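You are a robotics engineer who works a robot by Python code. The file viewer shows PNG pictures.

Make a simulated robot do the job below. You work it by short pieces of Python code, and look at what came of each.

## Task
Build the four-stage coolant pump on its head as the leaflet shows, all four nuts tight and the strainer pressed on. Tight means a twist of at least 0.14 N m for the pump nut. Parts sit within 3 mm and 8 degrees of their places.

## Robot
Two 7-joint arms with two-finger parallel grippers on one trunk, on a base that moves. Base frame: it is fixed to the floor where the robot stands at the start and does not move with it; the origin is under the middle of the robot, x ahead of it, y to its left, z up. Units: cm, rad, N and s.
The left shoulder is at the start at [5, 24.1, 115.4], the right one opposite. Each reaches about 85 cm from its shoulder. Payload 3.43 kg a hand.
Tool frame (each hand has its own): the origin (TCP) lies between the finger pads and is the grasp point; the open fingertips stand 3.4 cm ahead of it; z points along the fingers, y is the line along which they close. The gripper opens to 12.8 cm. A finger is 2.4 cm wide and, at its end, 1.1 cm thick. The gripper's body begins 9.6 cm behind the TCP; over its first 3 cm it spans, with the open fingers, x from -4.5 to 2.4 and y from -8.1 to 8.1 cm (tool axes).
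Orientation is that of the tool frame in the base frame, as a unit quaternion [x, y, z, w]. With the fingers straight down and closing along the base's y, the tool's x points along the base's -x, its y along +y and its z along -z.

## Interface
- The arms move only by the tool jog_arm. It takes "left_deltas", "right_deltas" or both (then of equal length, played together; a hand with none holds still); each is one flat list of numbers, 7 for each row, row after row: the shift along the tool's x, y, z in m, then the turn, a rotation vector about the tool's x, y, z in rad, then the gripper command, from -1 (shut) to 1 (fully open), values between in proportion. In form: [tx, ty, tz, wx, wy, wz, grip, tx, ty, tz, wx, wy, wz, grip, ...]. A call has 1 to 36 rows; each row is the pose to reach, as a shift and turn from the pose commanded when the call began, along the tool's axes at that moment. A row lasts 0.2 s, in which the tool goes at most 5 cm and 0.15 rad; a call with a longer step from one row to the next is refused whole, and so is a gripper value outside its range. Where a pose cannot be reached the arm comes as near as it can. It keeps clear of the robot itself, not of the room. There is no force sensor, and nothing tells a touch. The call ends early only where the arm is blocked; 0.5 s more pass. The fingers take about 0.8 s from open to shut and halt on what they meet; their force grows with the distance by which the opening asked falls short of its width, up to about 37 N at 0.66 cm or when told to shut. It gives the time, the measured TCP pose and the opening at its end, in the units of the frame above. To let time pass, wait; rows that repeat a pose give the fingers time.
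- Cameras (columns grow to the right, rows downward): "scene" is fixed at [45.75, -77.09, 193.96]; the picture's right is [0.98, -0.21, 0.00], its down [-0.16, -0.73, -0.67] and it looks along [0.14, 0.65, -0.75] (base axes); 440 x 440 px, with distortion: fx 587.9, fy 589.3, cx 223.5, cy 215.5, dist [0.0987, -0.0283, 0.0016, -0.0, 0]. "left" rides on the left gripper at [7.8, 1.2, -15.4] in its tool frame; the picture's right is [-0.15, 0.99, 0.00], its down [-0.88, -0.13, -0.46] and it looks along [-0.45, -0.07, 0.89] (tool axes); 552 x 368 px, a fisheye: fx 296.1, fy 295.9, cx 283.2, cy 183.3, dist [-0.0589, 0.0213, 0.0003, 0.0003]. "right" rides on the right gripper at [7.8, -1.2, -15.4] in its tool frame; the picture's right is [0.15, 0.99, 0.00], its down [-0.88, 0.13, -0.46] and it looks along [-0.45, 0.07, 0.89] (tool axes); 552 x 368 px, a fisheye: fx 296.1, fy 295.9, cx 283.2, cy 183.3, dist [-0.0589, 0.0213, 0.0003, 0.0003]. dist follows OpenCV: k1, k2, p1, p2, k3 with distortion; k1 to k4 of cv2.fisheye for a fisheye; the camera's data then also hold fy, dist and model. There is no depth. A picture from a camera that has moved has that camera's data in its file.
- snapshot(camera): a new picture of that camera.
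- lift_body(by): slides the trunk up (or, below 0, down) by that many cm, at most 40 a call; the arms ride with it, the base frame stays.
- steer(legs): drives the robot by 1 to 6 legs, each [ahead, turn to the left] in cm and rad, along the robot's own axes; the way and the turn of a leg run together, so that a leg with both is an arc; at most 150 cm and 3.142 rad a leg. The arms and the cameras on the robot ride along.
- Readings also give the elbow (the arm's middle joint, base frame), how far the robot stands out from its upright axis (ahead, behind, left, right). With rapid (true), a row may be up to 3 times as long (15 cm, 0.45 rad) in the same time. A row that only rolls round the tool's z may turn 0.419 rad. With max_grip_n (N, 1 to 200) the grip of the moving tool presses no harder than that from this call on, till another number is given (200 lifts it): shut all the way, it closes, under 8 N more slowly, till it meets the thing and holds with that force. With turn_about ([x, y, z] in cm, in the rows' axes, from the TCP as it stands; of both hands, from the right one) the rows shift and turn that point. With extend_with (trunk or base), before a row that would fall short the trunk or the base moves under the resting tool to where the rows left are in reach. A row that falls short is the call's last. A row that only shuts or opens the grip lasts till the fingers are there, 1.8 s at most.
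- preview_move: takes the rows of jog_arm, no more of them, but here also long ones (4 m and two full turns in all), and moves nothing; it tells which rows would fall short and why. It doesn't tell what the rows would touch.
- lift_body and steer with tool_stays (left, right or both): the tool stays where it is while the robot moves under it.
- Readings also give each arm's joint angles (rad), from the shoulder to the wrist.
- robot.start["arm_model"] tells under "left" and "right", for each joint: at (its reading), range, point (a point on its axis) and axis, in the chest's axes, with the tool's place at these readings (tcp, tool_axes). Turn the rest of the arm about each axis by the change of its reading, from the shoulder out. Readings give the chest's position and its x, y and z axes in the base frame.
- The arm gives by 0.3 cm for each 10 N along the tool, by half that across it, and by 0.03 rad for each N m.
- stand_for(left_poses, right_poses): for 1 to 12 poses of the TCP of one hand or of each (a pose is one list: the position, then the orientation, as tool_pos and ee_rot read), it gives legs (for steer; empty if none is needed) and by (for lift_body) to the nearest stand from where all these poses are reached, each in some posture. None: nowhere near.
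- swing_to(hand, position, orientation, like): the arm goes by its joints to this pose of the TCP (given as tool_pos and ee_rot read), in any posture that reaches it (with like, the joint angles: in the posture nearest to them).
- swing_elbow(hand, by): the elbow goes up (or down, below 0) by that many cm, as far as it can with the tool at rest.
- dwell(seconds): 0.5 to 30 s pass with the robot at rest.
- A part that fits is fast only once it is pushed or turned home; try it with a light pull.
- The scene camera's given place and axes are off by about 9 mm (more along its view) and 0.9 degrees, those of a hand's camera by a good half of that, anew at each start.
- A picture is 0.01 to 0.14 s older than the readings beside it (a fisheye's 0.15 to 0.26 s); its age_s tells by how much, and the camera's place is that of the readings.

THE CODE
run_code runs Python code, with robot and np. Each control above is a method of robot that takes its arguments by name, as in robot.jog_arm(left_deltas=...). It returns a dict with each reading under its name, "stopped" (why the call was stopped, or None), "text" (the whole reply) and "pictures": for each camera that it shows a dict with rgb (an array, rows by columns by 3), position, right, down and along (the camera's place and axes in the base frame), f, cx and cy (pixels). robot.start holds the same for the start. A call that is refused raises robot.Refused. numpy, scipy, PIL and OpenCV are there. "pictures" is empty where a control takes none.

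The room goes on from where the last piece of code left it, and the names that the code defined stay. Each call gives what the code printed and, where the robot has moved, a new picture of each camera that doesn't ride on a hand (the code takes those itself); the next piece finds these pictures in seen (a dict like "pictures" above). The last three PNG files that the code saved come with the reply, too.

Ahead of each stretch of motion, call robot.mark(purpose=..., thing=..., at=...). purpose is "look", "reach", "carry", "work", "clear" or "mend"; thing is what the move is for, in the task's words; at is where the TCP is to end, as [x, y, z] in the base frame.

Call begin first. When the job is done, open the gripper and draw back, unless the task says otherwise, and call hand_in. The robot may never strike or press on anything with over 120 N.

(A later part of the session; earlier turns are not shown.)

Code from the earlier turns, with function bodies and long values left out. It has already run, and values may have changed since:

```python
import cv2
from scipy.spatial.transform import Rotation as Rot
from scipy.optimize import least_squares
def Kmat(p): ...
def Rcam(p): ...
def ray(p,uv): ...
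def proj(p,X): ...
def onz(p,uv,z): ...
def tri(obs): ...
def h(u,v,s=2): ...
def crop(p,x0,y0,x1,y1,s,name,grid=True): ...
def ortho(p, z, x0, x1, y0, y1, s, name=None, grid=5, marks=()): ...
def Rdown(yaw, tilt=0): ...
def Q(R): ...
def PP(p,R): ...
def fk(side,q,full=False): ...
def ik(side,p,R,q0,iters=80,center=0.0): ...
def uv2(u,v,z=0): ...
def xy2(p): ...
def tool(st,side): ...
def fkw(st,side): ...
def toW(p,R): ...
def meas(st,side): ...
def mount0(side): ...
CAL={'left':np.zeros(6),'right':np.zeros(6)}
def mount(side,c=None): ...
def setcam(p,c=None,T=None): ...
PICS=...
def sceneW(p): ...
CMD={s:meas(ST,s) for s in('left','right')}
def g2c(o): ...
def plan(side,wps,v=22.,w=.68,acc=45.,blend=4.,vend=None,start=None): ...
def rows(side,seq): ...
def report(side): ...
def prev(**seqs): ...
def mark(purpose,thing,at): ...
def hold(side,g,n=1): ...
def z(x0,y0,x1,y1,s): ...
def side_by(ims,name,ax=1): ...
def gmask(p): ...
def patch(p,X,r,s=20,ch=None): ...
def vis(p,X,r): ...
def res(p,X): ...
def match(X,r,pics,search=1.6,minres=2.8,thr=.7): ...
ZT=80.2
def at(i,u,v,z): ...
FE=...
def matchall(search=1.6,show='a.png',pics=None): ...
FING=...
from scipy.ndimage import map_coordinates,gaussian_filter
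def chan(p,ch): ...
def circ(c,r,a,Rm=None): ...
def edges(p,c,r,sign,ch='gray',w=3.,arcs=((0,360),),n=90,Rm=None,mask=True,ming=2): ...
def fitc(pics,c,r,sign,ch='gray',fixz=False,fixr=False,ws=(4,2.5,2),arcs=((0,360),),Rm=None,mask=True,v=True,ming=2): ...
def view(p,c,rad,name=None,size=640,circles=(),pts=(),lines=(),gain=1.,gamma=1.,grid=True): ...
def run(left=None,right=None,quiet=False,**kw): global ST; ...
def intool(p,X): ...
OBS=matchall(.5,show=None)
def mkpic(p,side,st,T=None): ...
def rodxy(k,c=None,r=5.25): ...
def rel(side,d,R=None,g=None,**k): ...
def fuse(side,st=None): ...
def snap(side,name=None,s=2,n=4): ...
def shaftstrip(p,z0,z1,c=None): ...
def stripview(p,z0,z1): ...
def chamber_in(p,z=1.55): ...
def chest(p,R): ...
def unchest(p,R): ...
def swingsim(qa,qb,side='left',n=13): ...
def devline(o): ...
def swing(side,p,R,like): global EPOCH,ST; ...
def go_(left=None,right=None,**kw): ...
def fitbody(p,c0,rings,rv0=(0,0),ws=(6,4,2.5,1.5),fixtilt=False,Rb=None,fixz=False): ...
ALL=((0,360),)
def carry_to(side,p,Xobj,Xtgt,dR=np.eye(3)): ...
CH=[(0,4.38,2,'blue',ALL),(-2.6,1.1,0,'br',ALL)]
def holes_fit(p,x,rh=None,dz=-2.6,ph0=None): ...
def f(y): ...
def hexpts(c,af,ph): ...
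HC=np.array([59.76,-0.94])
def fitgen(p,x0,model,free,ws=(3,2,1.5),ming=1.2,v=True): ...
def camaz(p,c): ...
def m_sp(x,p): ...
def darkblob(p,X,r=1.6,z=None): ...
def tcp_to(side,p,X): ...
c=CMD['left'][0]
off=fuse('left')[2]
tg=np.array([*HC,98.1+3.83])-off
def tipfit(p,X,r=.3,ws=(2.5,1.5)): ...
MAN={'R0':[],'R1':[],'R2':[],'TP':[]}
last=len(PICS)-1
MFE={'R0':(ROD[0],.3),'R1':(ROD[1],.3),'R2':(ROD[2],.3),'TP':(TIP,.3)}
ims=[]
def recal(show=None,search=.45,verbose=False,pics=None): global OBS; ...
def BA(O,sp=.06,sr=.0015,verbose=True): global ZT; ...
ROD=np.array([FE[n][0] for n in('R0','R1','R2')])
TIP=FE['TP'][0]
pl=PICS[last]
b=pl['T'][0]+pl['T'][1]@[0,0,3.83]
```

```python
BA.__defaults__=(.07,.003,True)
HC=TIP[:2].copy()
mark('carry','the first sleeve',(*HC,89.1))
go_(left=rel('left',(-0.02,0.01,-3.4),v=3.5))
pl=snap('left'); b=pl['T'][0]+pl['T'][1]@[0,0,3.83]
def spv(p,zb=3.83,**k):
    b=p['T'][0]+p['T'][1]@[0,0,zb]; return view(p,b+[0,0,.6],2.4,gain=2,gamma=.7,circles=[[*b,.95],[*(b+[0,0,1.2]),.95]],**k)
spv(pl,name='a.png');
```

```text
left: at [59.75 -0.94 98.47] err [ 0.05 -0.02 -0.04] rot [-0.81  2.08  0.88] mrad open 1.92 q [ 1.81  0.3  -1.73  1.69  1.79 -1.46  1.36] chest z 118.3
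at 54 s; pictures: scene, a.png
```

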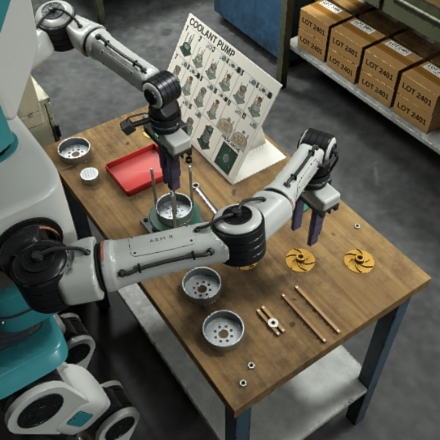

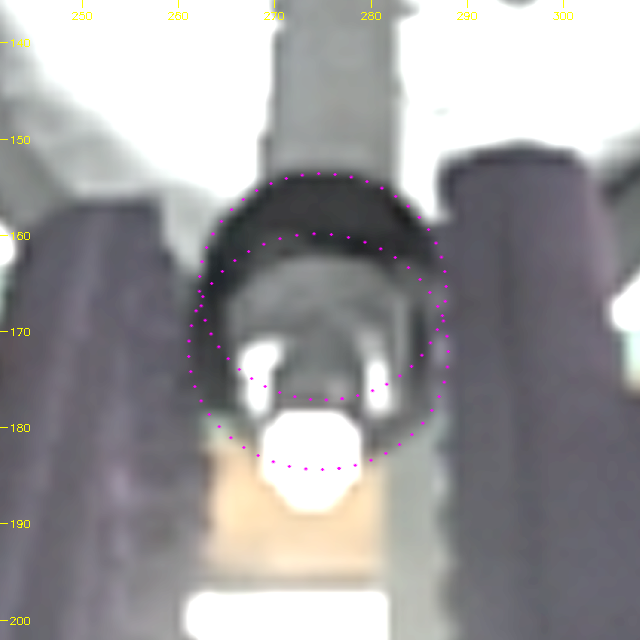

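```python
go_(left=rel('left',(0,0,-9.5),v=10))
pl=snap('left'); i1_=spv(pl)
mark('clear','the first sleeve',(*HC,104))
go_(left=hold('left',3.0))
pl=snap('left','b.png'); side_by([i1_,spv(pl)],'a.png')
view(PICS[14],FE['i2'][0],4.3,'c.png',size=800);
```

```text
left: at [59.74 -0.93 89.22] err [ 0.04 -0.    0.2 ] rot [-0.68 -1.86 -0.71] mrad open 1.92 q [ 1.67  0.27 -1.86  1.68  1.64 -1.3   1.38] chest z 118.34
left: at [59.82 -0.92 88.98] err [ 0.12  0.01 -0.03] rot [ 0.88 -0.52 -1.13] mrad open 2.99 q [ 1.67  0.27 -1.87  1.67  1.64 -1.29  1.38] chest z 118.31
at 56 s; pictures: scene, b.png, a.png, c.png
```

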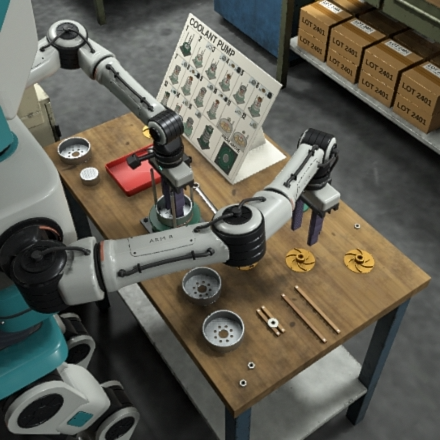

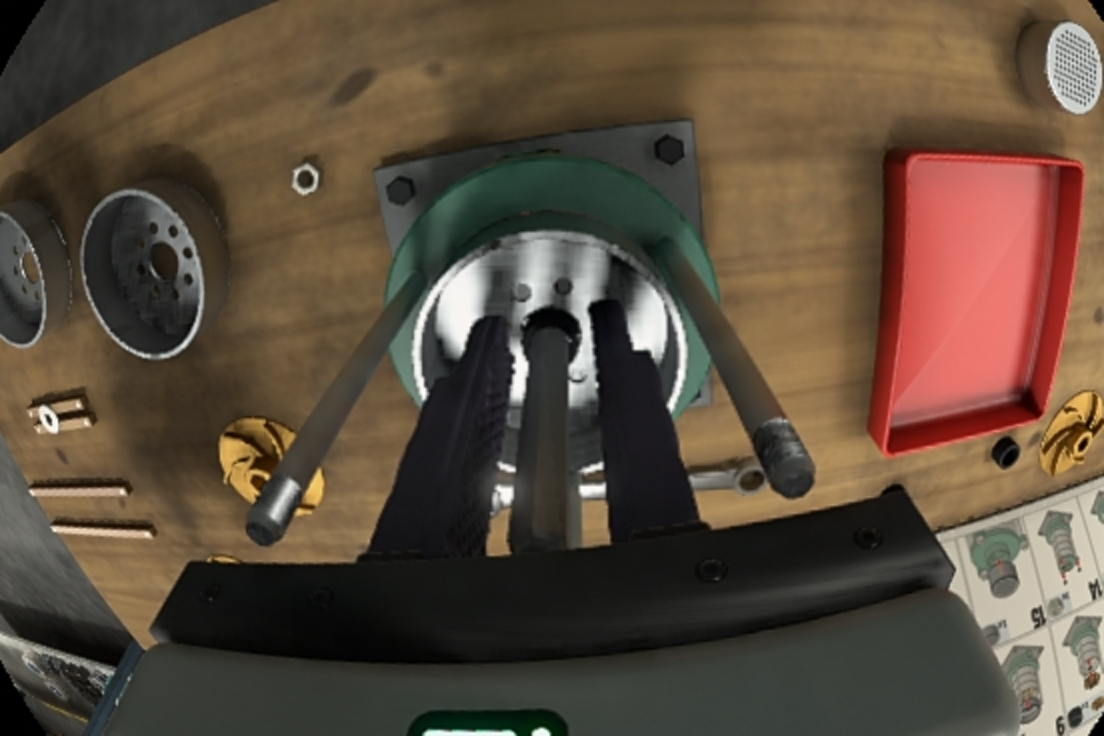

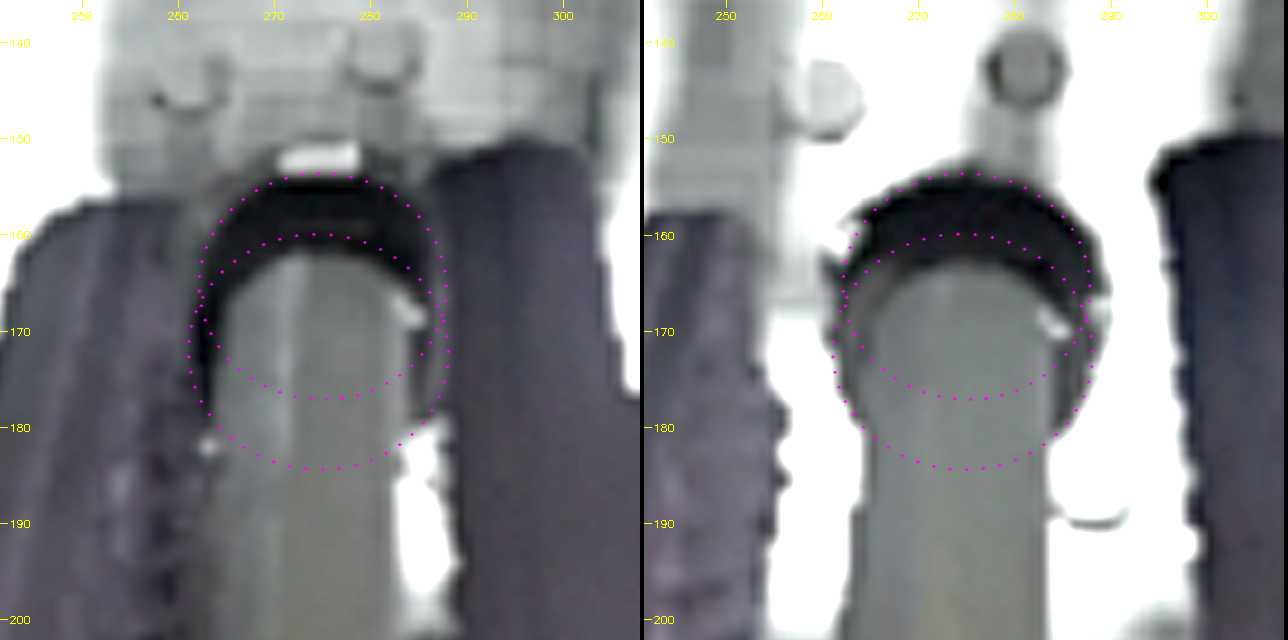

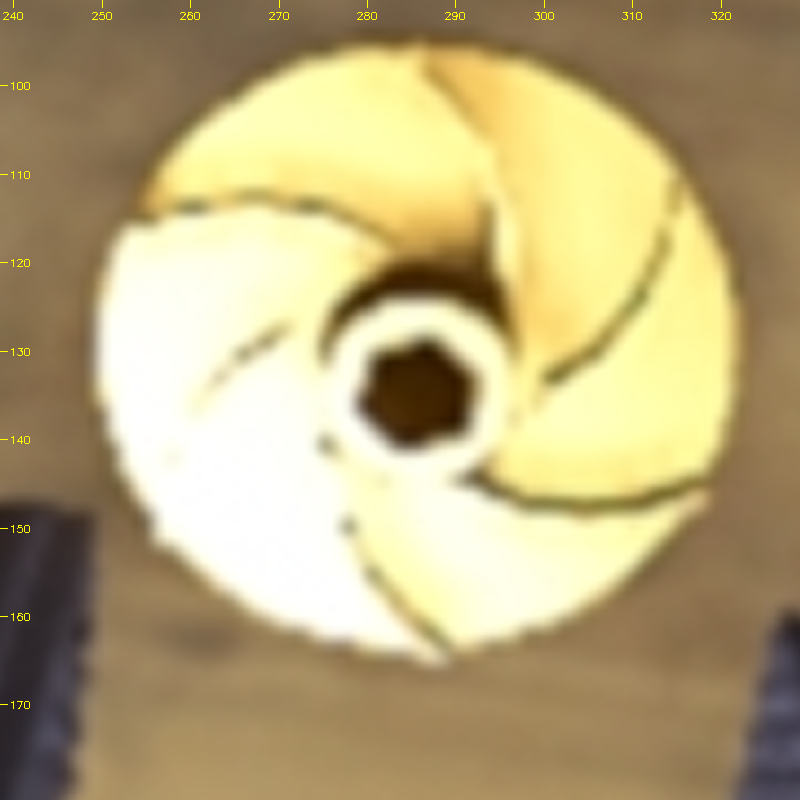

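```python
def hexfit(p,c,af=1.2,ch='R',sign=1,fixaf=False,v=True,arcs=ALL):
    """dark six-sided bore at the plane of c: centre, across flats, corner angle (deg)"""
    I=gaussian_filter(chan(p,ch),.3); c=np.array(c,float); a=np.concatenate([np.radians(np.arange(a0,a1,4.)) for a0,a1 in arcs]); x=np.array([c[0],c[1],af,0.]); 
    for it in range(3):
        rs=np.arange(af/2-.22,af/2+.3,.01); pts=[]
        for an in a:
            X=np.c_[x[0]+rs*np.cos(an),x[1]+rs*np.sin(an),np.full(len(rs),c[2])]; uv=proj(p,X)
            g=np.gradient(gaussian_filter(map_coordinates(I,[uv[:,1],uv[:,0]],order=3),2))*sign; j=g.argmax()
            if 0<j<len(rs)-1: pts.append(X[j,:2])
        pts=np.array(pts)
        def f(y):
            d=pts-y[:2]; th=np.arctan2(d[:,1],d[:,0]); dl=(th-y[3])%(np.pi/3)-np.pi/6; rr=np.hypot(*d.T)
            return rr-y[2]/2*(1+.75*(1/np.cos(dl)-1))
        s=min((least_squares(f,[x[0],x[1],af,ph],loss='cauchy',f_scale=.02) for ph in(0,.35,.7)),key=lambda s:s.cost); x=s.x
    ph=(np.degrees(x[3])+30)%60-30
    if v: print('hex',np.round(x[:3],3).tolist(),'corner %.1f'%ph,'n',len(pts),'med %.3f'%np.median(abs(s.fun)))
    return np.array([x[0],x[1],c[2],x[2],ph])
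print(FE['i1'][0],FE['i2'][0],FE['i4'][0])
d2=fitc([PICS[i] for i in(6,14,9)],[*FE['i2'][0][:2],80.3],3.5,-1,'yel')
for i in(14,6):hx=hexfit(PICS[i],[d2[0],d2[1],81.8])
d1=fitc([PICS[i] for i in(3,14,9,10,22,24)],[*FE['i1'][0][:2],80.3],3.5,-1,'yel')
for i in(14,10,24):hexfit(PICS[i],[d1[0],d1[1],81.8])
cs=[[*d1[:2],z,r] for z,r in((81.8,1.05),(80.3,3.5))]
side_by([view(PICS[22],d1[:3]+[0,0,.6],4,circles=cs,size=700,lines=[[[d1[0],d1[1],z] for z in(80.3,81.8)]]),view(PICS[10],d1[:3]+[0,0,.6],4,circles=cs,size=700)],'a.png')
side_by([view(PICS[22],d1[:3]+[0,0,.6],4,size=700,gain=1.3),view(PICS[26],FE['i4'][0],4,size=700)],'b.png');
```

```text
[ 67.74 -19.75  81.76] [ 78.6 -27.9  81.7] [74.68 34.96 81.76]
circle [78.565, -27.71, 80.259, 3.656] n [72, 53, 41] med 0.19
hex [78.485, -27.738, 1.176] corner -5.6 n 90 med 0.012
hex [78.518, -27.824, 1.151] corner -9.9 n 90 med 0.012
circle [67.712, -19.14, 80.352, 3.619] n [81, 90, 59, 52, 84, 86] med 0.2
hex [67.716, -19.188, 1.185] corner 14.5 n 90 med 0.007
hex [67.606, -19.103, 1.148] corner 17.1 n 90 med 0.011
hex [67.644, -19.108, 1.17] corner 11.0 n 90 med 0.017
at 56 s; pictures: a.png, b.png
```

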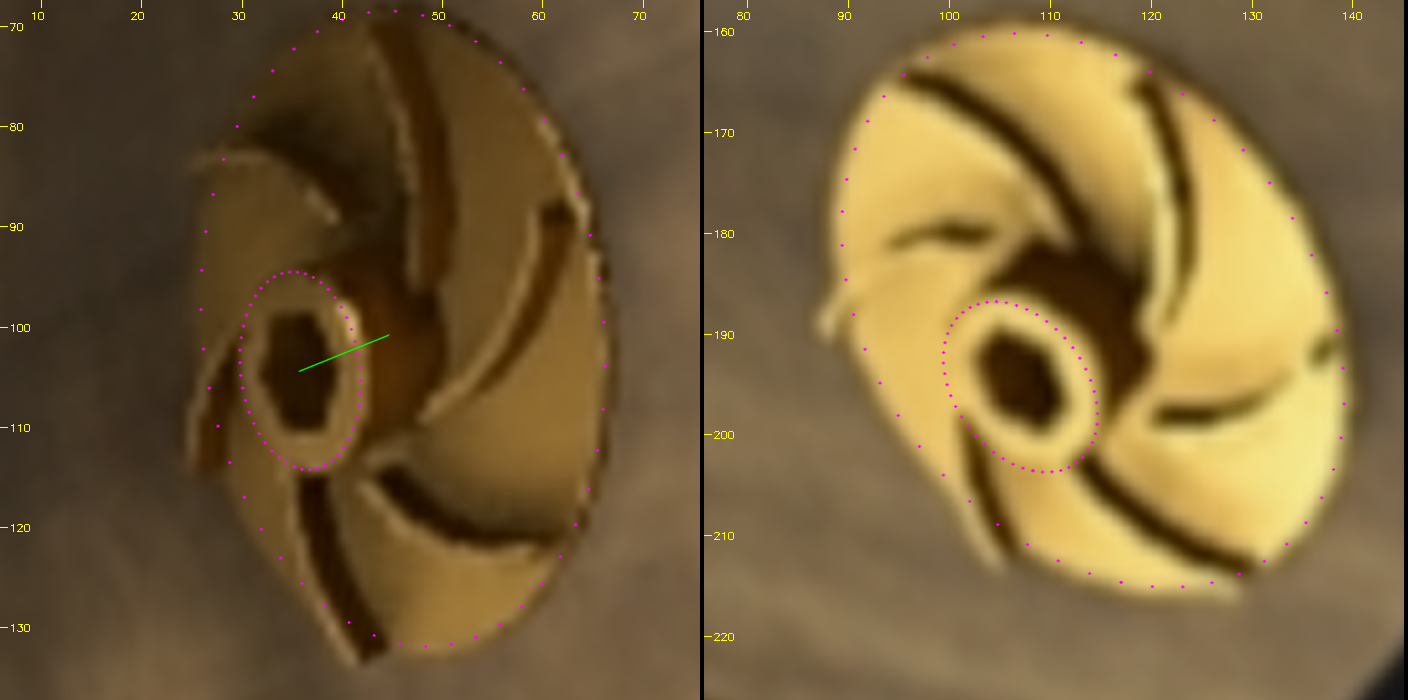

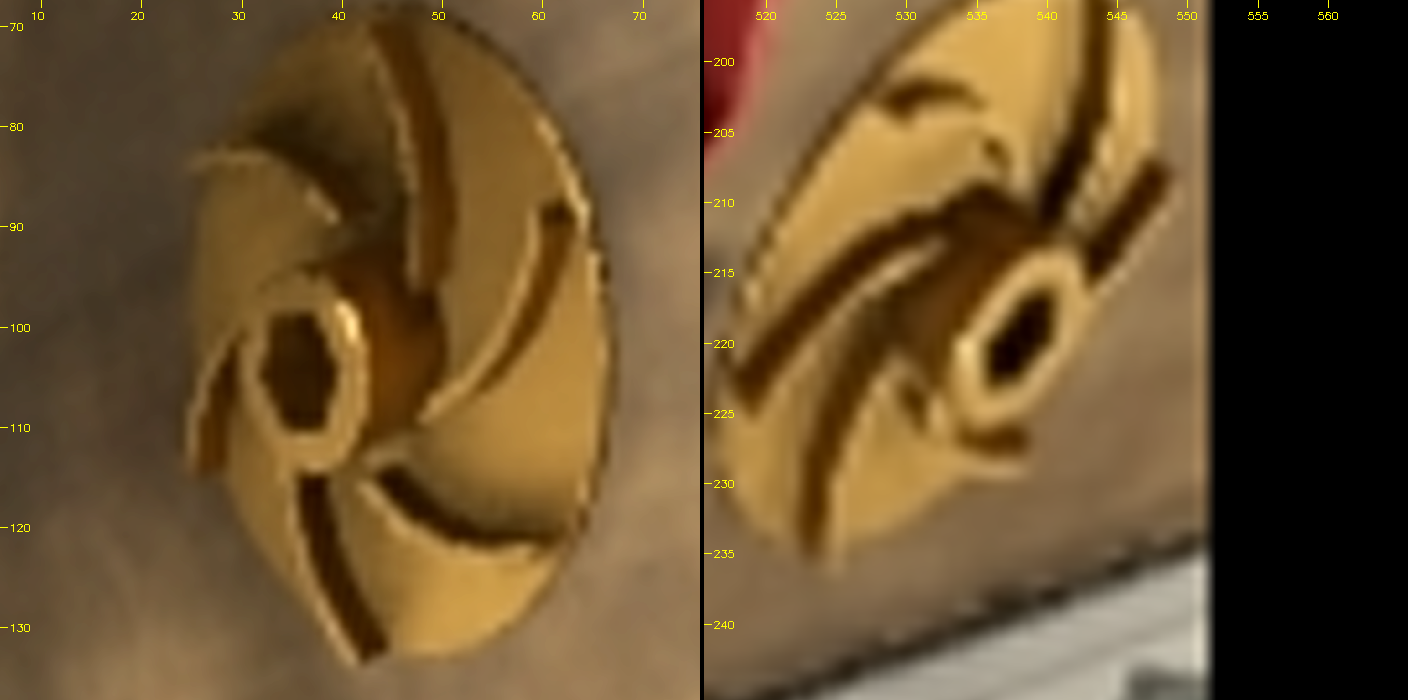

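```python
def polar(p,c,rs,M=None,ch='R'):
    a=np.radians(np.arange(0,360,1.)); I=chan(p,ch); out=[]
    for r in rs:
        uv=proj(p,circ(c,r,a,M)); out.append(map_coordinates(I,[uv[:,1],uv[:,0]],order=1))
    return np.array(out)
from scipy.ndimage import grey_closing
RS=np.arange(2.0,3.35,.1)
def vanes(p,c,M=None,mask=True):
    A=polar(p,c,RS,M); D=(grey_closing(A,size=(1,25),mode='wrap')-A)/grey_closing(A,size=(1,25),mode='wrap')
    a=np.radians(np.arange(360.))
    if mask:
        for k,r in enumerate(RS):
            uv=proj(p,circ(c,r,a,M)); D[k]*=~gmask(p)[np.clip(uv[:,1].astype(int),0,367),np.clip(uv[:,0].astype(int),0,551)]
    return (D*np.exp(6j*a)).sum(1)
z=vanes(PICS[14],[d1[0],d1[1],80.58]); print(np.degrees(np.unwrap(np.angle(z)))/6)
SPI=np.polyval(np.polyfit(RS,np.unwrap(np.angle(z)),2),RS); SPI-=SPI.mean()
def vphase(p,c,M=None,mask=True): return np.degrees(np.angle((vanes(p,c,M,mask)*np.exp(-1j*SPI)).sum()))/6
IMP={}
for n,ids,seed in(('i1',(14,10,11,17,24),d1),('i2',(14,6,9),d2),('i3',(6,),FE['i3'][0]),('i4',(5,2,16),FE['i4'][0])):
    for i in ids:
        q=PICS[i]; hx=hexfit(q,[seed[0],seed[1],81.78],v=False); hx=hexfit(q,hx[:3],v=False); vp=vphase(q,[hx[0],hx[1],80.58])
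        print(n,i,hx,'vane %.1f diff %.1f res %.1f'%(vp,(hx[4]-vp+30)%60-30,res(q,hx[:3]))); IMP.setdefault(n,hx)
```

```text
[ 5.13  7.13  9.47 12.   14.06 16.07 18.28 20.2  22.32 24.49 26.42 27.82 28.93 29.87]
i1 14 [ 67.71 -19.18  81.78   1.19  14.52] vane 18.4 diff -3.9 res 9.4
i1 10 [ 67.62 -19.12  81.78   1.15  15.08] vane 17.9 diff -2.8 res 6.2
i1 11 [ 67.58 -19.08  81.78   1.15  17.11] vane 18.0 diff -0.9 res 6.2
i1 17 [ 67.67 -19.16  81.78   1.18  19.54] vane 18.3 diff 1.2 res 5.3
i1 24 [ 67.65 -19.12  81.78   1.17  10.91] vane 18.7 diff -7.8 res 5.4
i2 14 [ 78.49 -27.74  81.78   1.18  -5.51] vane -3.3 diff -2.2 res 10.0
i2 6 [ 78.52 -27.81  81.78   1.15  -6.95] vane -4.0 diff -3.0 res 6.8
i2 9 [ 78.44 -27.67  81.78   1.04  -9.28] vane -4.9 diff -4.4 res 3.9
i3 6 [ 89.87 -36.22  81.78   1.16 -26.28] vane -24.2 diff -2.1 res 7.0
i4 5 [74.78 34.91 81.78  1.16 21.02] vane 23.2 diff -2.2 res 6.9
i4 2 [74.76 34.92 81.78  1.21  1.37] vane 23.4 diff -22.0 res 4.9
i4 16 [74.73 34.92 81.78  1.15 26.4 ] vane 23.3 diff 3.1 res 4.4
at 56 s; pictures: none, as the robot has not moved
```

```python
def off(side): return fuse(side)[2]
c=CMD['left'][0]; c4=FE['c4'][0]; print(c4,off('left'),off('right'))
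sl_=plan('left',[((c[0],c[1],101.9),None,3.0,16),((c[0],c[1],105),None,3.0),((55,22,104),None,9),((c4[0],c4[1],92),None,11)],blend=3)
I=IMP['i2']; tg=np.array([I[0]+.02,I[1]-.02,81.02+3.36])-off('right')
sr=plan('right',[(tg+[0,0,3],Rdown(np.radians(-5.5)),3.8),(tg,None,3.6,7)],blend=1)
mark('reach','the first impeller (right hand); the second chamber (left hand)',tg)
go_(left=sl_,right=sr,max_grip_n=200)
pr=snap('right','a.png'); pl=snap('left','b.png')
hx=hexfit(pr,I[:3]); print(intool(pr,hx),vphase(pr,[hx[0],hx[1],80.58])-2.5)
```

```text
[50.88 38.83 80.46] [0.05 0.   0.02] [-0.02  0.05  0.01]
left: at [50.88 38.93 91.95] err [ 0.    0.1  -0.05] rot [-1.93  4.75  3.42] mrad open 10.99 q [ 1.75  1.58 -1.84  2.08  1.53 -1.5   0.51] chest z 118.18
right: at [ 78.51 -27.68  84.41] err [-0.02  0.13  0.04] rot [ 0.95  4.25 -3.85] mrad open 3.66 q [ 1.48  0.4  -1.78  0.83  1.68 -1.33  0.52] chest z 118.18
hex [78.419, -27.712, 1.193] corner -4.7 n 90 med 0.011
[ 0.08 -0.    2.61] -10.979816967905924
at 60 s; pictures: scene, a.png, b.png
```

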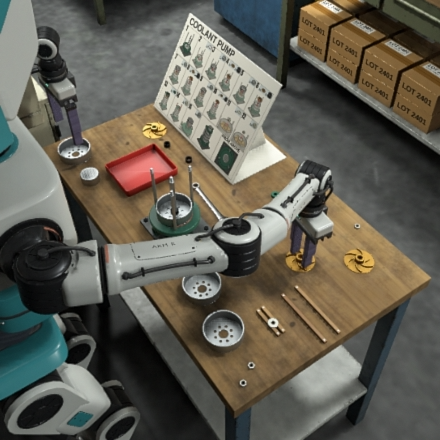

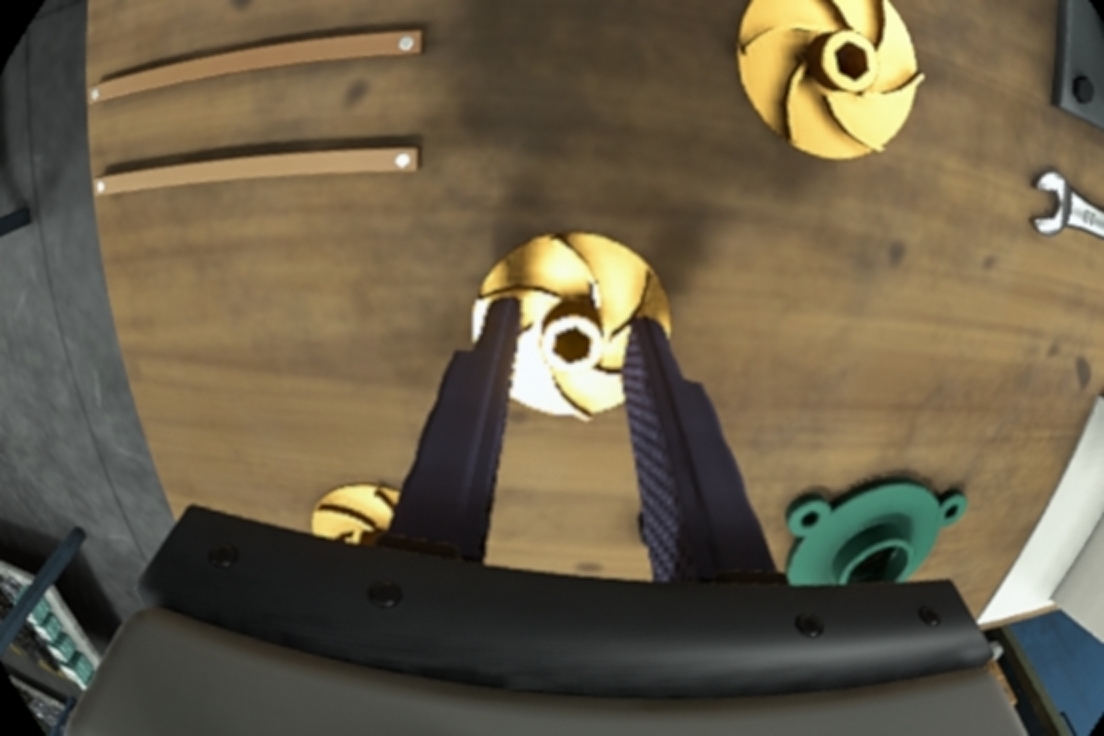

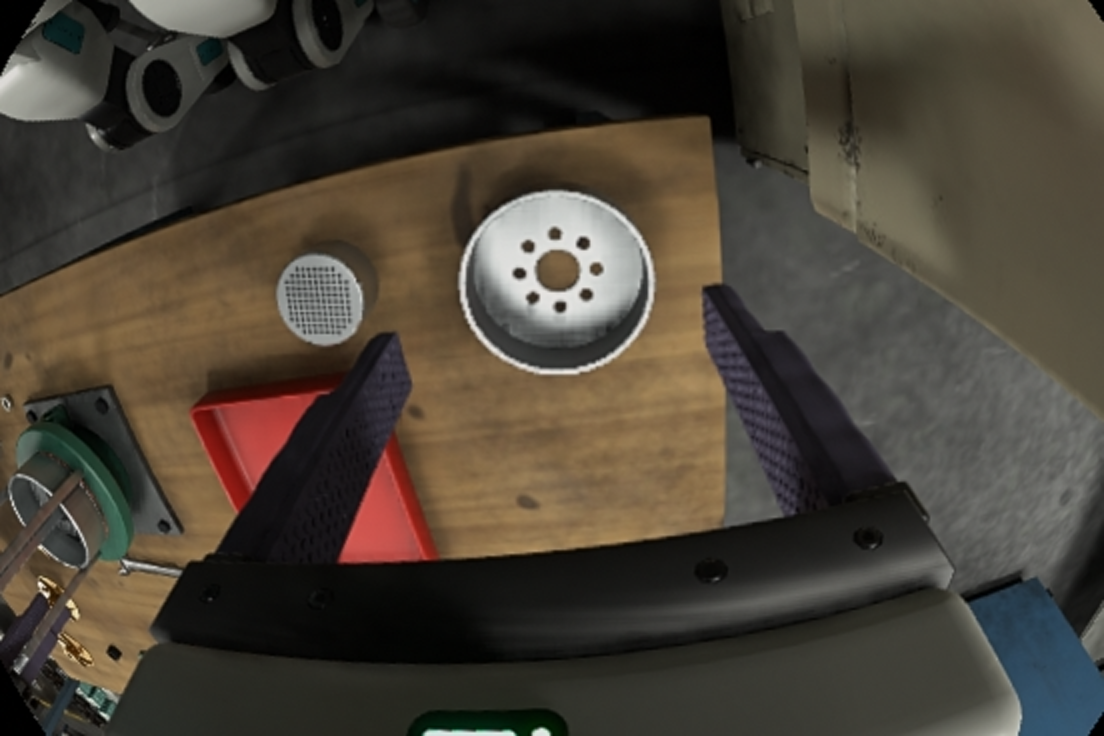

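```python
def localize(p,use_tips=True,verbose=True,sp=.12,sr=.003,skip=()):
    """refine the pose of one picture against the fixed landmark map"""
    obs=[]
    for n,(X,r) in FE.items():
        if n in MFE or n not in OBS or n in skip or n in GONE or not vis(p,X,r) or res(p,X)<3: continue
        refs=sorted([PICS[o[0]] for o in OBS[n] if o[0]!=p['id']],key=lambda q:np.linalg.norm(q['position']-p['position']))
        for ref in refs[:1]:
            T=patch(ref,X,r)[0].astype(np.float32).mean(2); I=patch(p,X,r+.45)[0].astype(np.float32).mean(2)
            C=cv2.matchTemplate(I,T,cv2.TM_CCOEFF_NORMED); i,j=np.unravel_index(C.argmax(),C.shape)
            if C[i,j]<.8 or i in(0,C.shape[0]-1) or j in(0,C.shape[1]-1): continue
            di=.5*(C[i-1,j]-C[i+1,j])/(C[i-1,j]-2*C[i,j]+C[i+1,j]); dj=.5*(C[i,j-1]-C[i,j+1])/(C[i,j-1]-2*C[i,j]+C[i,j+1])
            obs.append((n,X,proj(p,X-np.array([i+di-(C.shape[0]-1)/2,j+dj-(C.shape[1]-1)/2,0])/20)[0],.3))
    def solve(obs):
        X=np.array([o[1] for o in obs]).reshape(-1,3); U=np.array([o[2] for o in obs]).reshape(-1,2); sg=np.array([o[3] for o in obs]).reshape(-1,1)
        TT=lambda d:(p['T0'][0]+d[:3],Rot.from_rotvec(d[3:]).as_matrix()@p['T0'][1])
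        def f(d):
            e=((proj(setcam(p,None,TT(d)),X)-U)/sg).ravel(); return np.r_[np.sign(e)*np.sqrt(4*np.log1p(e**2/4)),d/([sp]*3+[sr]*3)]
        d=least_squares(f,np.zeros(6),x_scale=[sp]*3+[sr]*3).x; p.update(setcam(p,None,TT(d))); p['T']=TT(d); p.pop('gm',None); return d
    d=solve(obs)
    if use_tips:
        tips=[]
        for n in(('R0','R1','R2') if use_tips is True else use_tips):
            X=FE[n][0]; uv=proj(p,X)[0]
            if 5<uv[0]<546 and 5<uv[1]<275 and (not gmask(p)[int(uv[1]),int(uv[0])] or n=='R0' and p['open']>1.7 and p['T'][0][2]>100):
                try: tips.append((n,X,tipfit(p,X,ws=(2,1.2))[0],.2))
                except Exception as e: pass
        obs+=tips; d=solve(obs)
    if verbose: print('loc',p['id'],d*[1,1,1,1000,1000,1000],'n',len(obs),{o[0]:np.round(proj(p,o[1])[0]-o[2],1).tolist() for o in obs if o[0][0] in'RT' or np.linalg.norm(proj(p,o[1])[0]-o[2])>.7})
    return p
GONE={'c3','i2'}
go_(right=hold('right',0),max_grip_n=25)
pr=snap('right'); hx=hexfit(pr,I[:3]); HIN=intool(pr,hx); print(HIN, pr['T'][0][2]-ZT)
c=CMD['right'][0]; tg=np.array([*HC,98.25+4.27])+[HIN[0],-HIN[1],0]-off('right')
mark('carry','the first impeller',tg)
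go_(right=plan('right',[(c+[0,0,8],None,None),((66,-10,104.5),Rdown(0),None),(tg+[0,0,1.8],None,None),(tg,None,None,6)],blend=3))
pr=localize(snap('right','a.png')); t,R=pr['T']
hx=hexfit(pr,t+R@HIN); print(intool(pr,hx))
view(pr,hx[:3],4.3,'b.png',size=800,lines=[hexpts(hx[:3],hx[3],np.radians(hx[4]))],circles=[[*hx[:2],hx[2]-1.5,3.6]]);
```

```text
right: at [ 78.49 -27.7   84.39] err [-0.04  0.11  0.02] rot [-2.34 -0.32 -1.67] mrad open 2.13 q [ 1.48  0.41 -1.79  0.84  1.67 -1.33  0.53] chest z 118.18
hex [78.438, -27.709, 1.195] corner -3.0 n 90 med 0.011
[0.06 0.02 2.61] 4.272968026646126
right: at [ 59.8   -0.84 102.45] err [ 0.01  0.15 -0.05] rot [ 3.79  2.94 -1.5 ] mrad open 2.13 q [ 1.86  0.14 -1.68  1.53  1.86 -1.52  1.37] chest z 118.25
loc 31 [ 0.06  0.1   0.13  1.37 -1.    0.62] n 16 {'R0': [0.1, -0.1], 'R1': [-0.1, 0.1], 'R2': [-0.0, -0.0]}
hex [59.764, -0.757, 1.228] corner -0.7 n 90 med 0.010
[0.07 0.01 2.61]
at 65 s; pictures: scene, a.png, b.png
```

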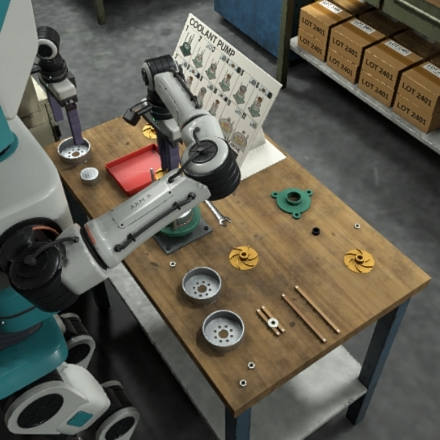

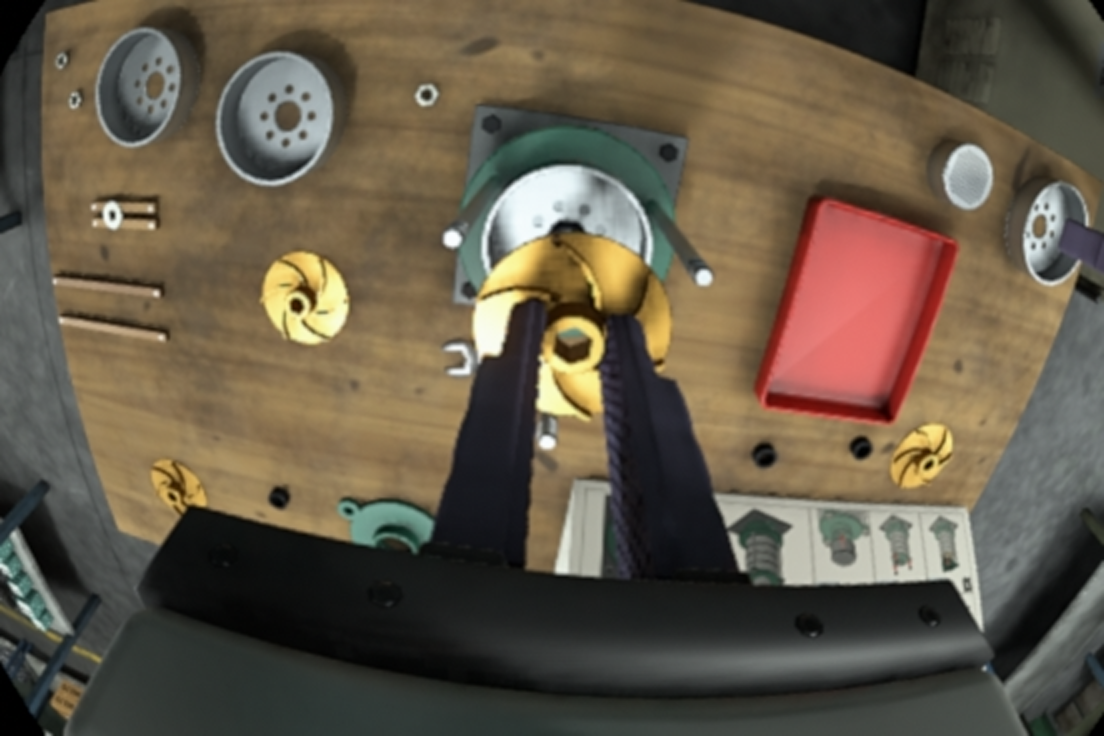

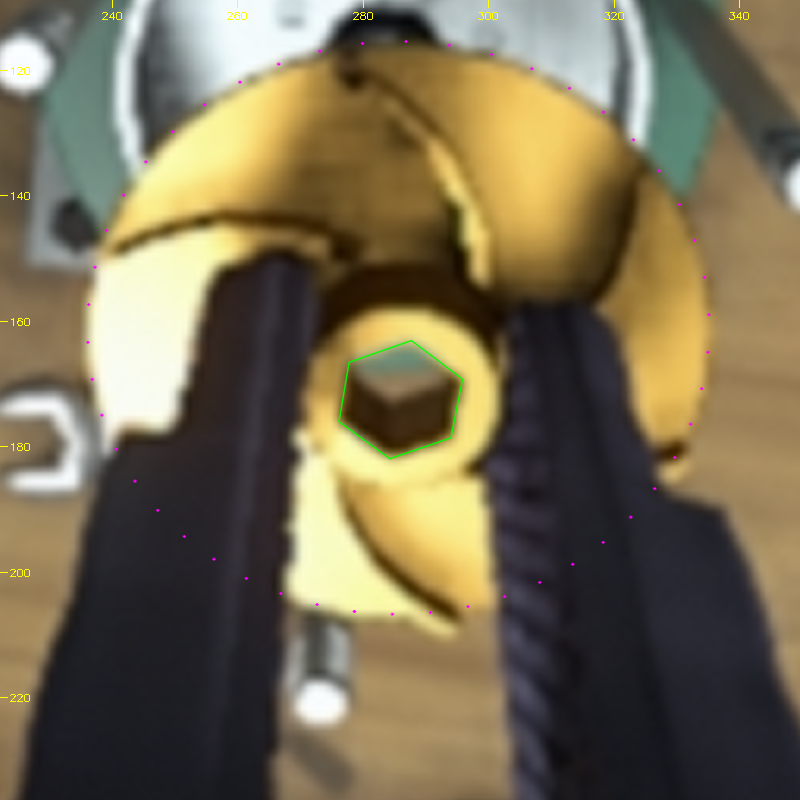

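```python
d=np.r_[HC-hx[:2],0]; c=CMD['right'][0]; zb=pr['T'][0][2]-4.27; print(d,zb)
mark('carry','the first impeller',(*HC,90.8))
go_(right=plan('right',[(c+d+[0,0,-.4],None,None,3),(c+d+[0,0,-3.3],None,None,3.5)],blend=.2))
pr=localize(snap('right','a.png')); t,R=pr['T']; print(t+R@HIN)
def impv(p,**k):
    t,R=p['T']; c=t+R@HIN; return view(p,c,4.3,circles=[[*c,1.07],[*c[:2],c[2]-1.5,3.6]],**k)
impv(pr,name='b.png',size=700);
```

```text
[-0.05 -0.15  0.  ] 98.35403533432168
right: at [59.84 -1.05 99.18] err [ 0.1   0.1  -0.02] rot [ 5.96  5.23 -1.75] mrad open 2.13 q [ 1.8   0.15 -1.71  1.55  1.81 -1.47  1.38] chest z 118.25
loc 32 [-0.01  0.07  0.31  0.77 -4.17  0.73] n 13 {'R1': [0.0, -0.0], 'R2': [-0.1, -0.0]}
[59.7  -0.96 96.9 ]
at 66 s; pictures: scene, a.png, b.png
```

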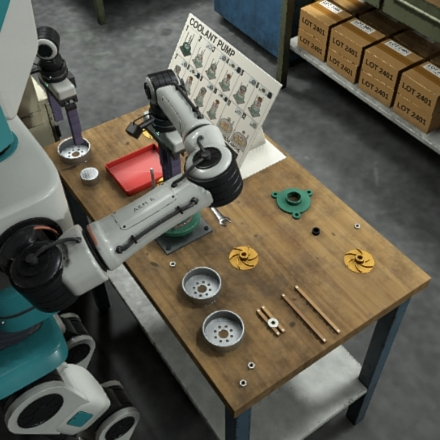

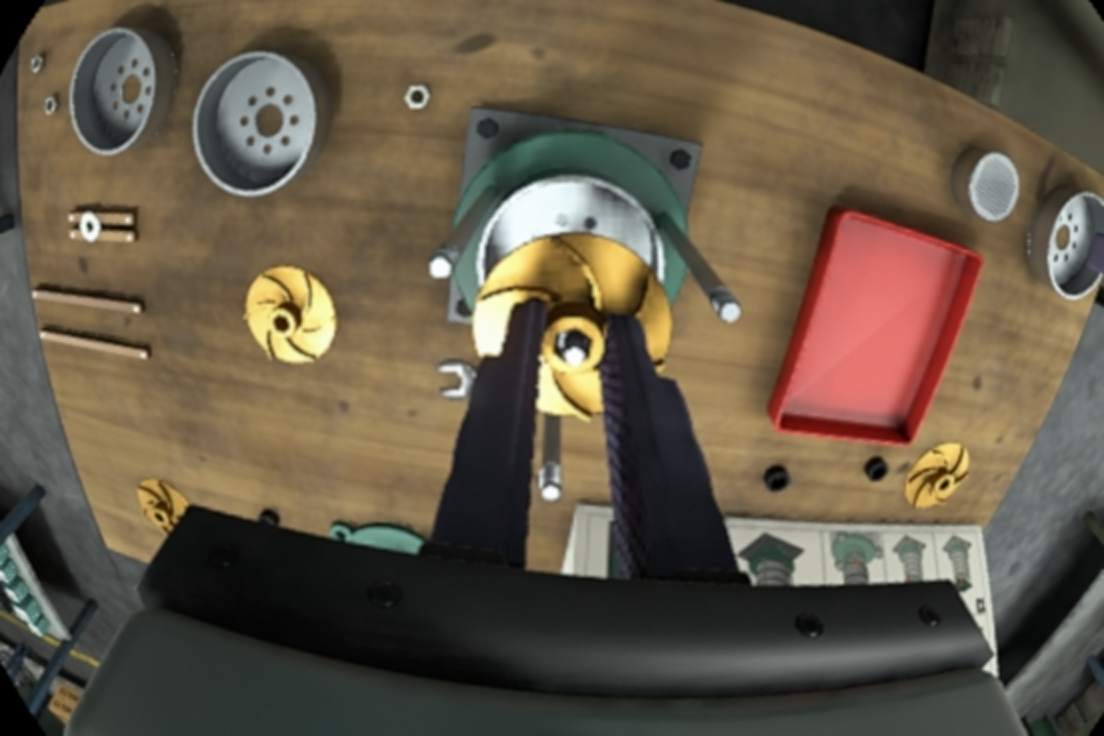

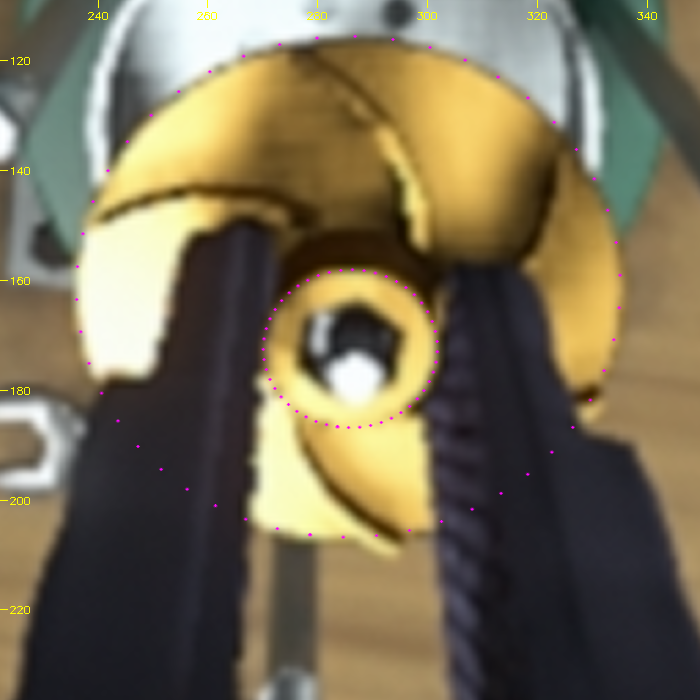

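```python
go_(right=rel('right',(0,0.02,-8.6),v=9))
pr=localize(snap('right'),use_tips=False); a_=impv(pr)
mark('clear','the first impeller',(*HC,104))
go_(right=hold('right',3.2))
pr=localize(snap('right','a.png'),use_tips=False); side_by([a_,impv(pr)],'b.png'); print(pr['T'][0])
cr=fitc([pr],[*HC,87.95],4.38,2,'blue',ws=(3,2),fixr=True,arcs=((-50,-15),(15,50),(130,230)),mask=False)
```

```text
right: at [59.7  -0.98 90.78] err [-0.05  0.15  0.17] rot [ 5.29  1.4  -1.1 ] mrad open 2.13 q [ 1.68  0.13 -1.82  1.56  1.68 -1.33  1.41] chest z 118.25
loc 33 [ 0.06  0.02  0.42 -2.29  1.09  0.69] n 4 {}
right: at [59.62 -0.99 90.7 ] err [-0.12  0.14  0.09] rot [ 5.61  1.11 -0.95] mrad open 3.2 q [ 1.68  0.13 -1.82  1.56  1.68 -1.33  1.41] chest z 118.24
loc 34 [ 0.05 -0.04 -0.13  0.11 -1.74  0.04] n 9 {'k2': [0.1, -0.8]}
[59.73 -1.06 90.53]
circle [59.748, -0.913, 87.898, 4.38] n [33] med 0.09
at 69 s; pictures: scene, a.png, b.png
```

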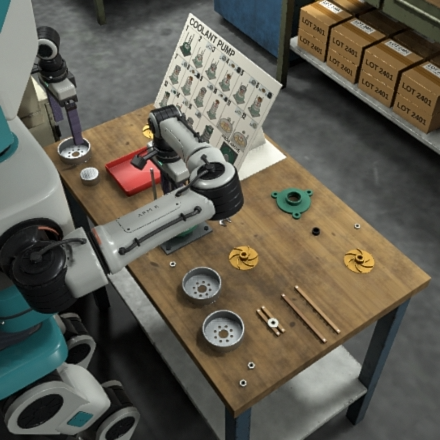

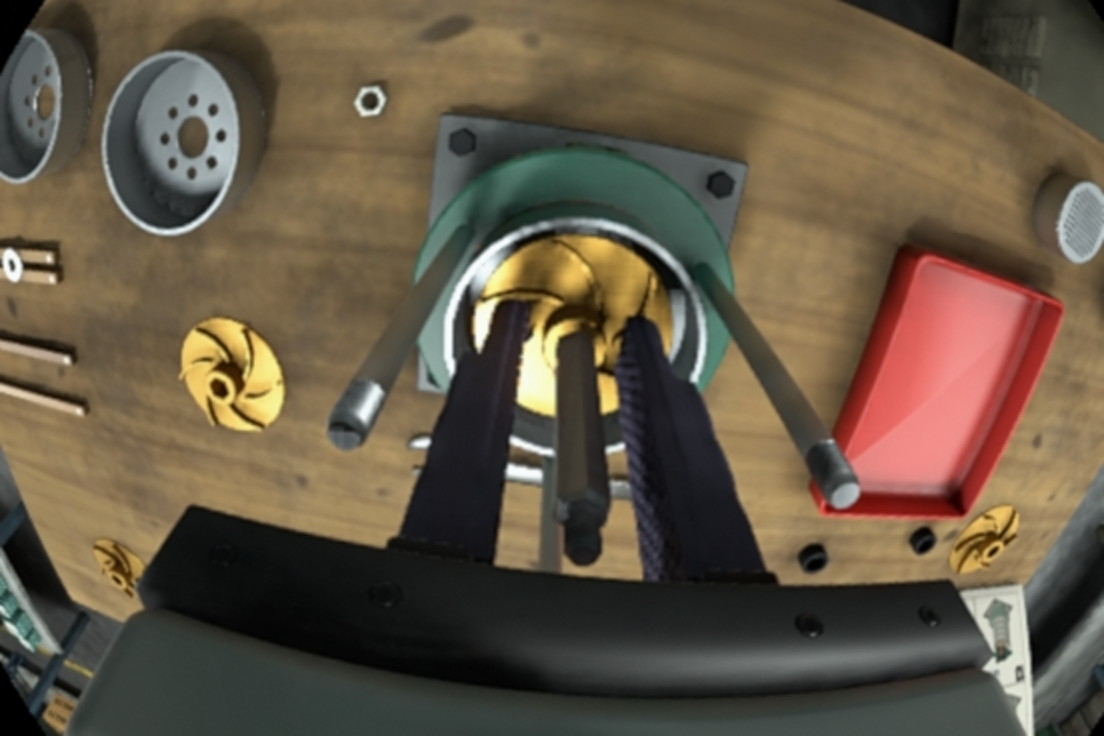

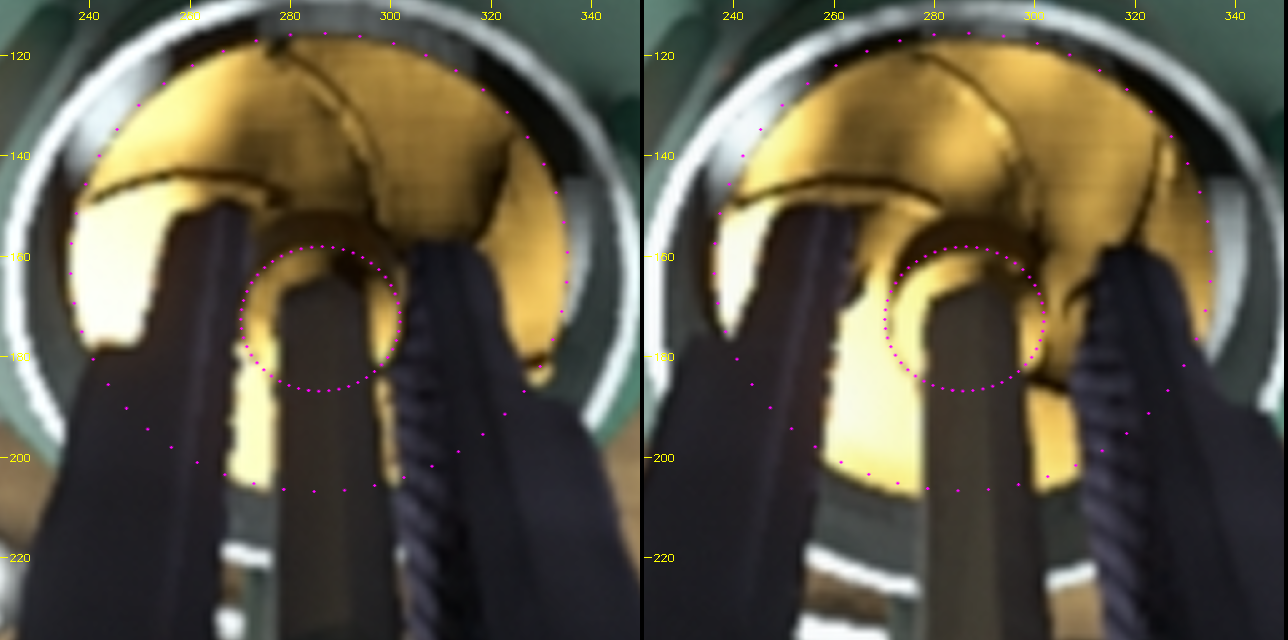

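```python
pl=localize(PICS[29],use_tips=False)
cr=fitc([pl],[c4[0],c4[1],82.9],4.38,2,'blue',ws=(3,1.5),fixr=True,mask=False)
hole=fitc([pl],[c4[0],c4[1],80.35],1.1,1,'blue',ws=(3,1.5),fixz=True,mask=False)
tg=tcp_to('left',pl,[cr[0],cr[1],ZT+.6+3.36]); c=CMD['right'][0]; c2=FE['c2'][0]
sr=plan('right',[((c[0],c[1],101.9),None,3.2,16),((c[0],c[1],105),None,3.2),((55,-19,104),None,8),((c2[0],c2[1],93),None,11)],blend=3)
sl_=plan('left',[(tg+[0,0,3],None,10.6),(tg,None,10.4,10)])
mark('reach','the second chamber (left hand); the third chamber (right hand)',tg)
go_(left=sl_,right=sr,max_grip_n=200)
go_(left=hold('left',0),max_grip_n=35); GONE|={'c4'}
pl=snap('left','a.png'); t,R=pl['T']; x,cs=fitbody(pl,t+R@[0,0,1.25],CH)
```

```text
loc 29 [ 0.08 -0.11  0.1  -1.99 -0.73 -1.15] n 2 {}
circle [51.194, 38.828, 82.623, 4.38] n [87] med 0.1
circle [51.098, 38.846, 80.35, 1.114] n [90] med 0.09
left: at [51.09 38.98 83.94] err [ 0.01  0.09 -0.04] rot [-3.97 -0.5   0.98] mrad open 10.49 q [ 1.58  1.51 -1.95  2.01  1.41 -1.24  0.53] chest z 118.29
right: at [ 51.29 -33.95  92.9 ] err [ 0.01  0.1  -0.1 ] rot [-3.56 -0.9   4.46] mrad open 11.02 q [ 1.74  1.3  -1.83  2.25  1.55 -1.47  0.94] chest z 118.29
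left: at [51.02 38.99 83.96] err [-0.06  0.1  -0.03] rot [-3.52 -1.17  1.67] mrad open 8.96 q [ 1.58  1.52 -1.95  2.02  1.41 -1.24  0.53] chest z 118.29
body [51.05 38.95 82.82] tilt deg [-0.09 -0.4 ] n [84, 90] med 0.11 | in tool [0.03 0.02 1.16]
at 74 s; pictures: scene, a.png
```

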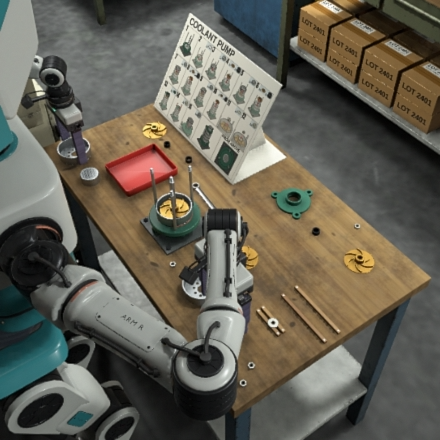

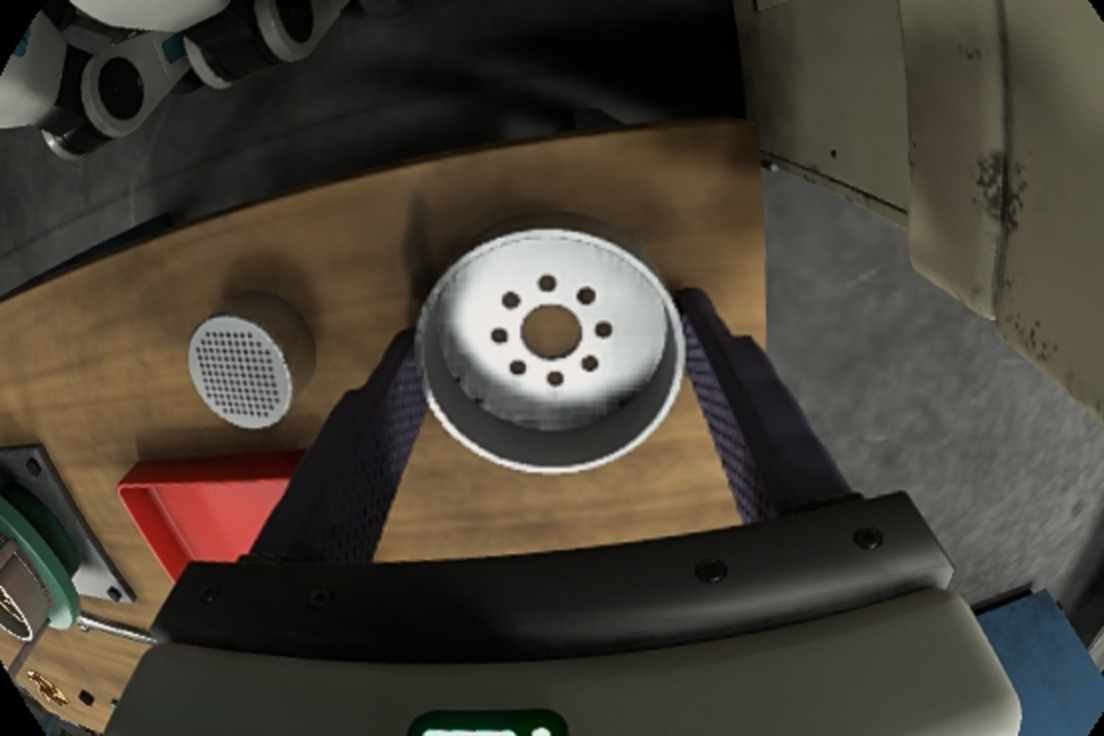

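```python
def chamber_over(side,via):
    c=CMD[side][0]; tg=np.array([*HC,99.2+3.88])-off(side)
    go_(**{side:plan(side,[(c+[0,0,7],None,None),(via,None,None),(tg+[0,0,1.2],None,None),(tg,None,None,8)])})
    p=localize(snap(side,'a.png'),use_tips=False); t,R=p['T']; x,cs=fitbody(p,t+R@[0,0,1.2],CH); view(p,x[:3],6,'b.png',circles=cs); return p,x
mark('carry','the second chamber',(*HC,91.8))
pl,x=chamber_over('left',(57,14,104.5))
```

```text
left: at [ 59.69  -0.97 103.16] err [ 0.02 -0.04  0.09] rot [-0.17 -6.1   1.95] mrad open 8.96 q [ 1.89  0.29 -1.69  1.66  1.87 -1.52  1.34] chest z 118.36
loc 36 [-0.07  0.14  0.29 -2.92  1.52 -0.6 ] n 9 {}
body [ 59.61  -0.79 102.26] tilt deg [-0.11 -0.25] n [81, 90] med 0.20 | in tool [0.03 0.02 1.14]
at 78 s; pictures: scene, a.png, b.png
```

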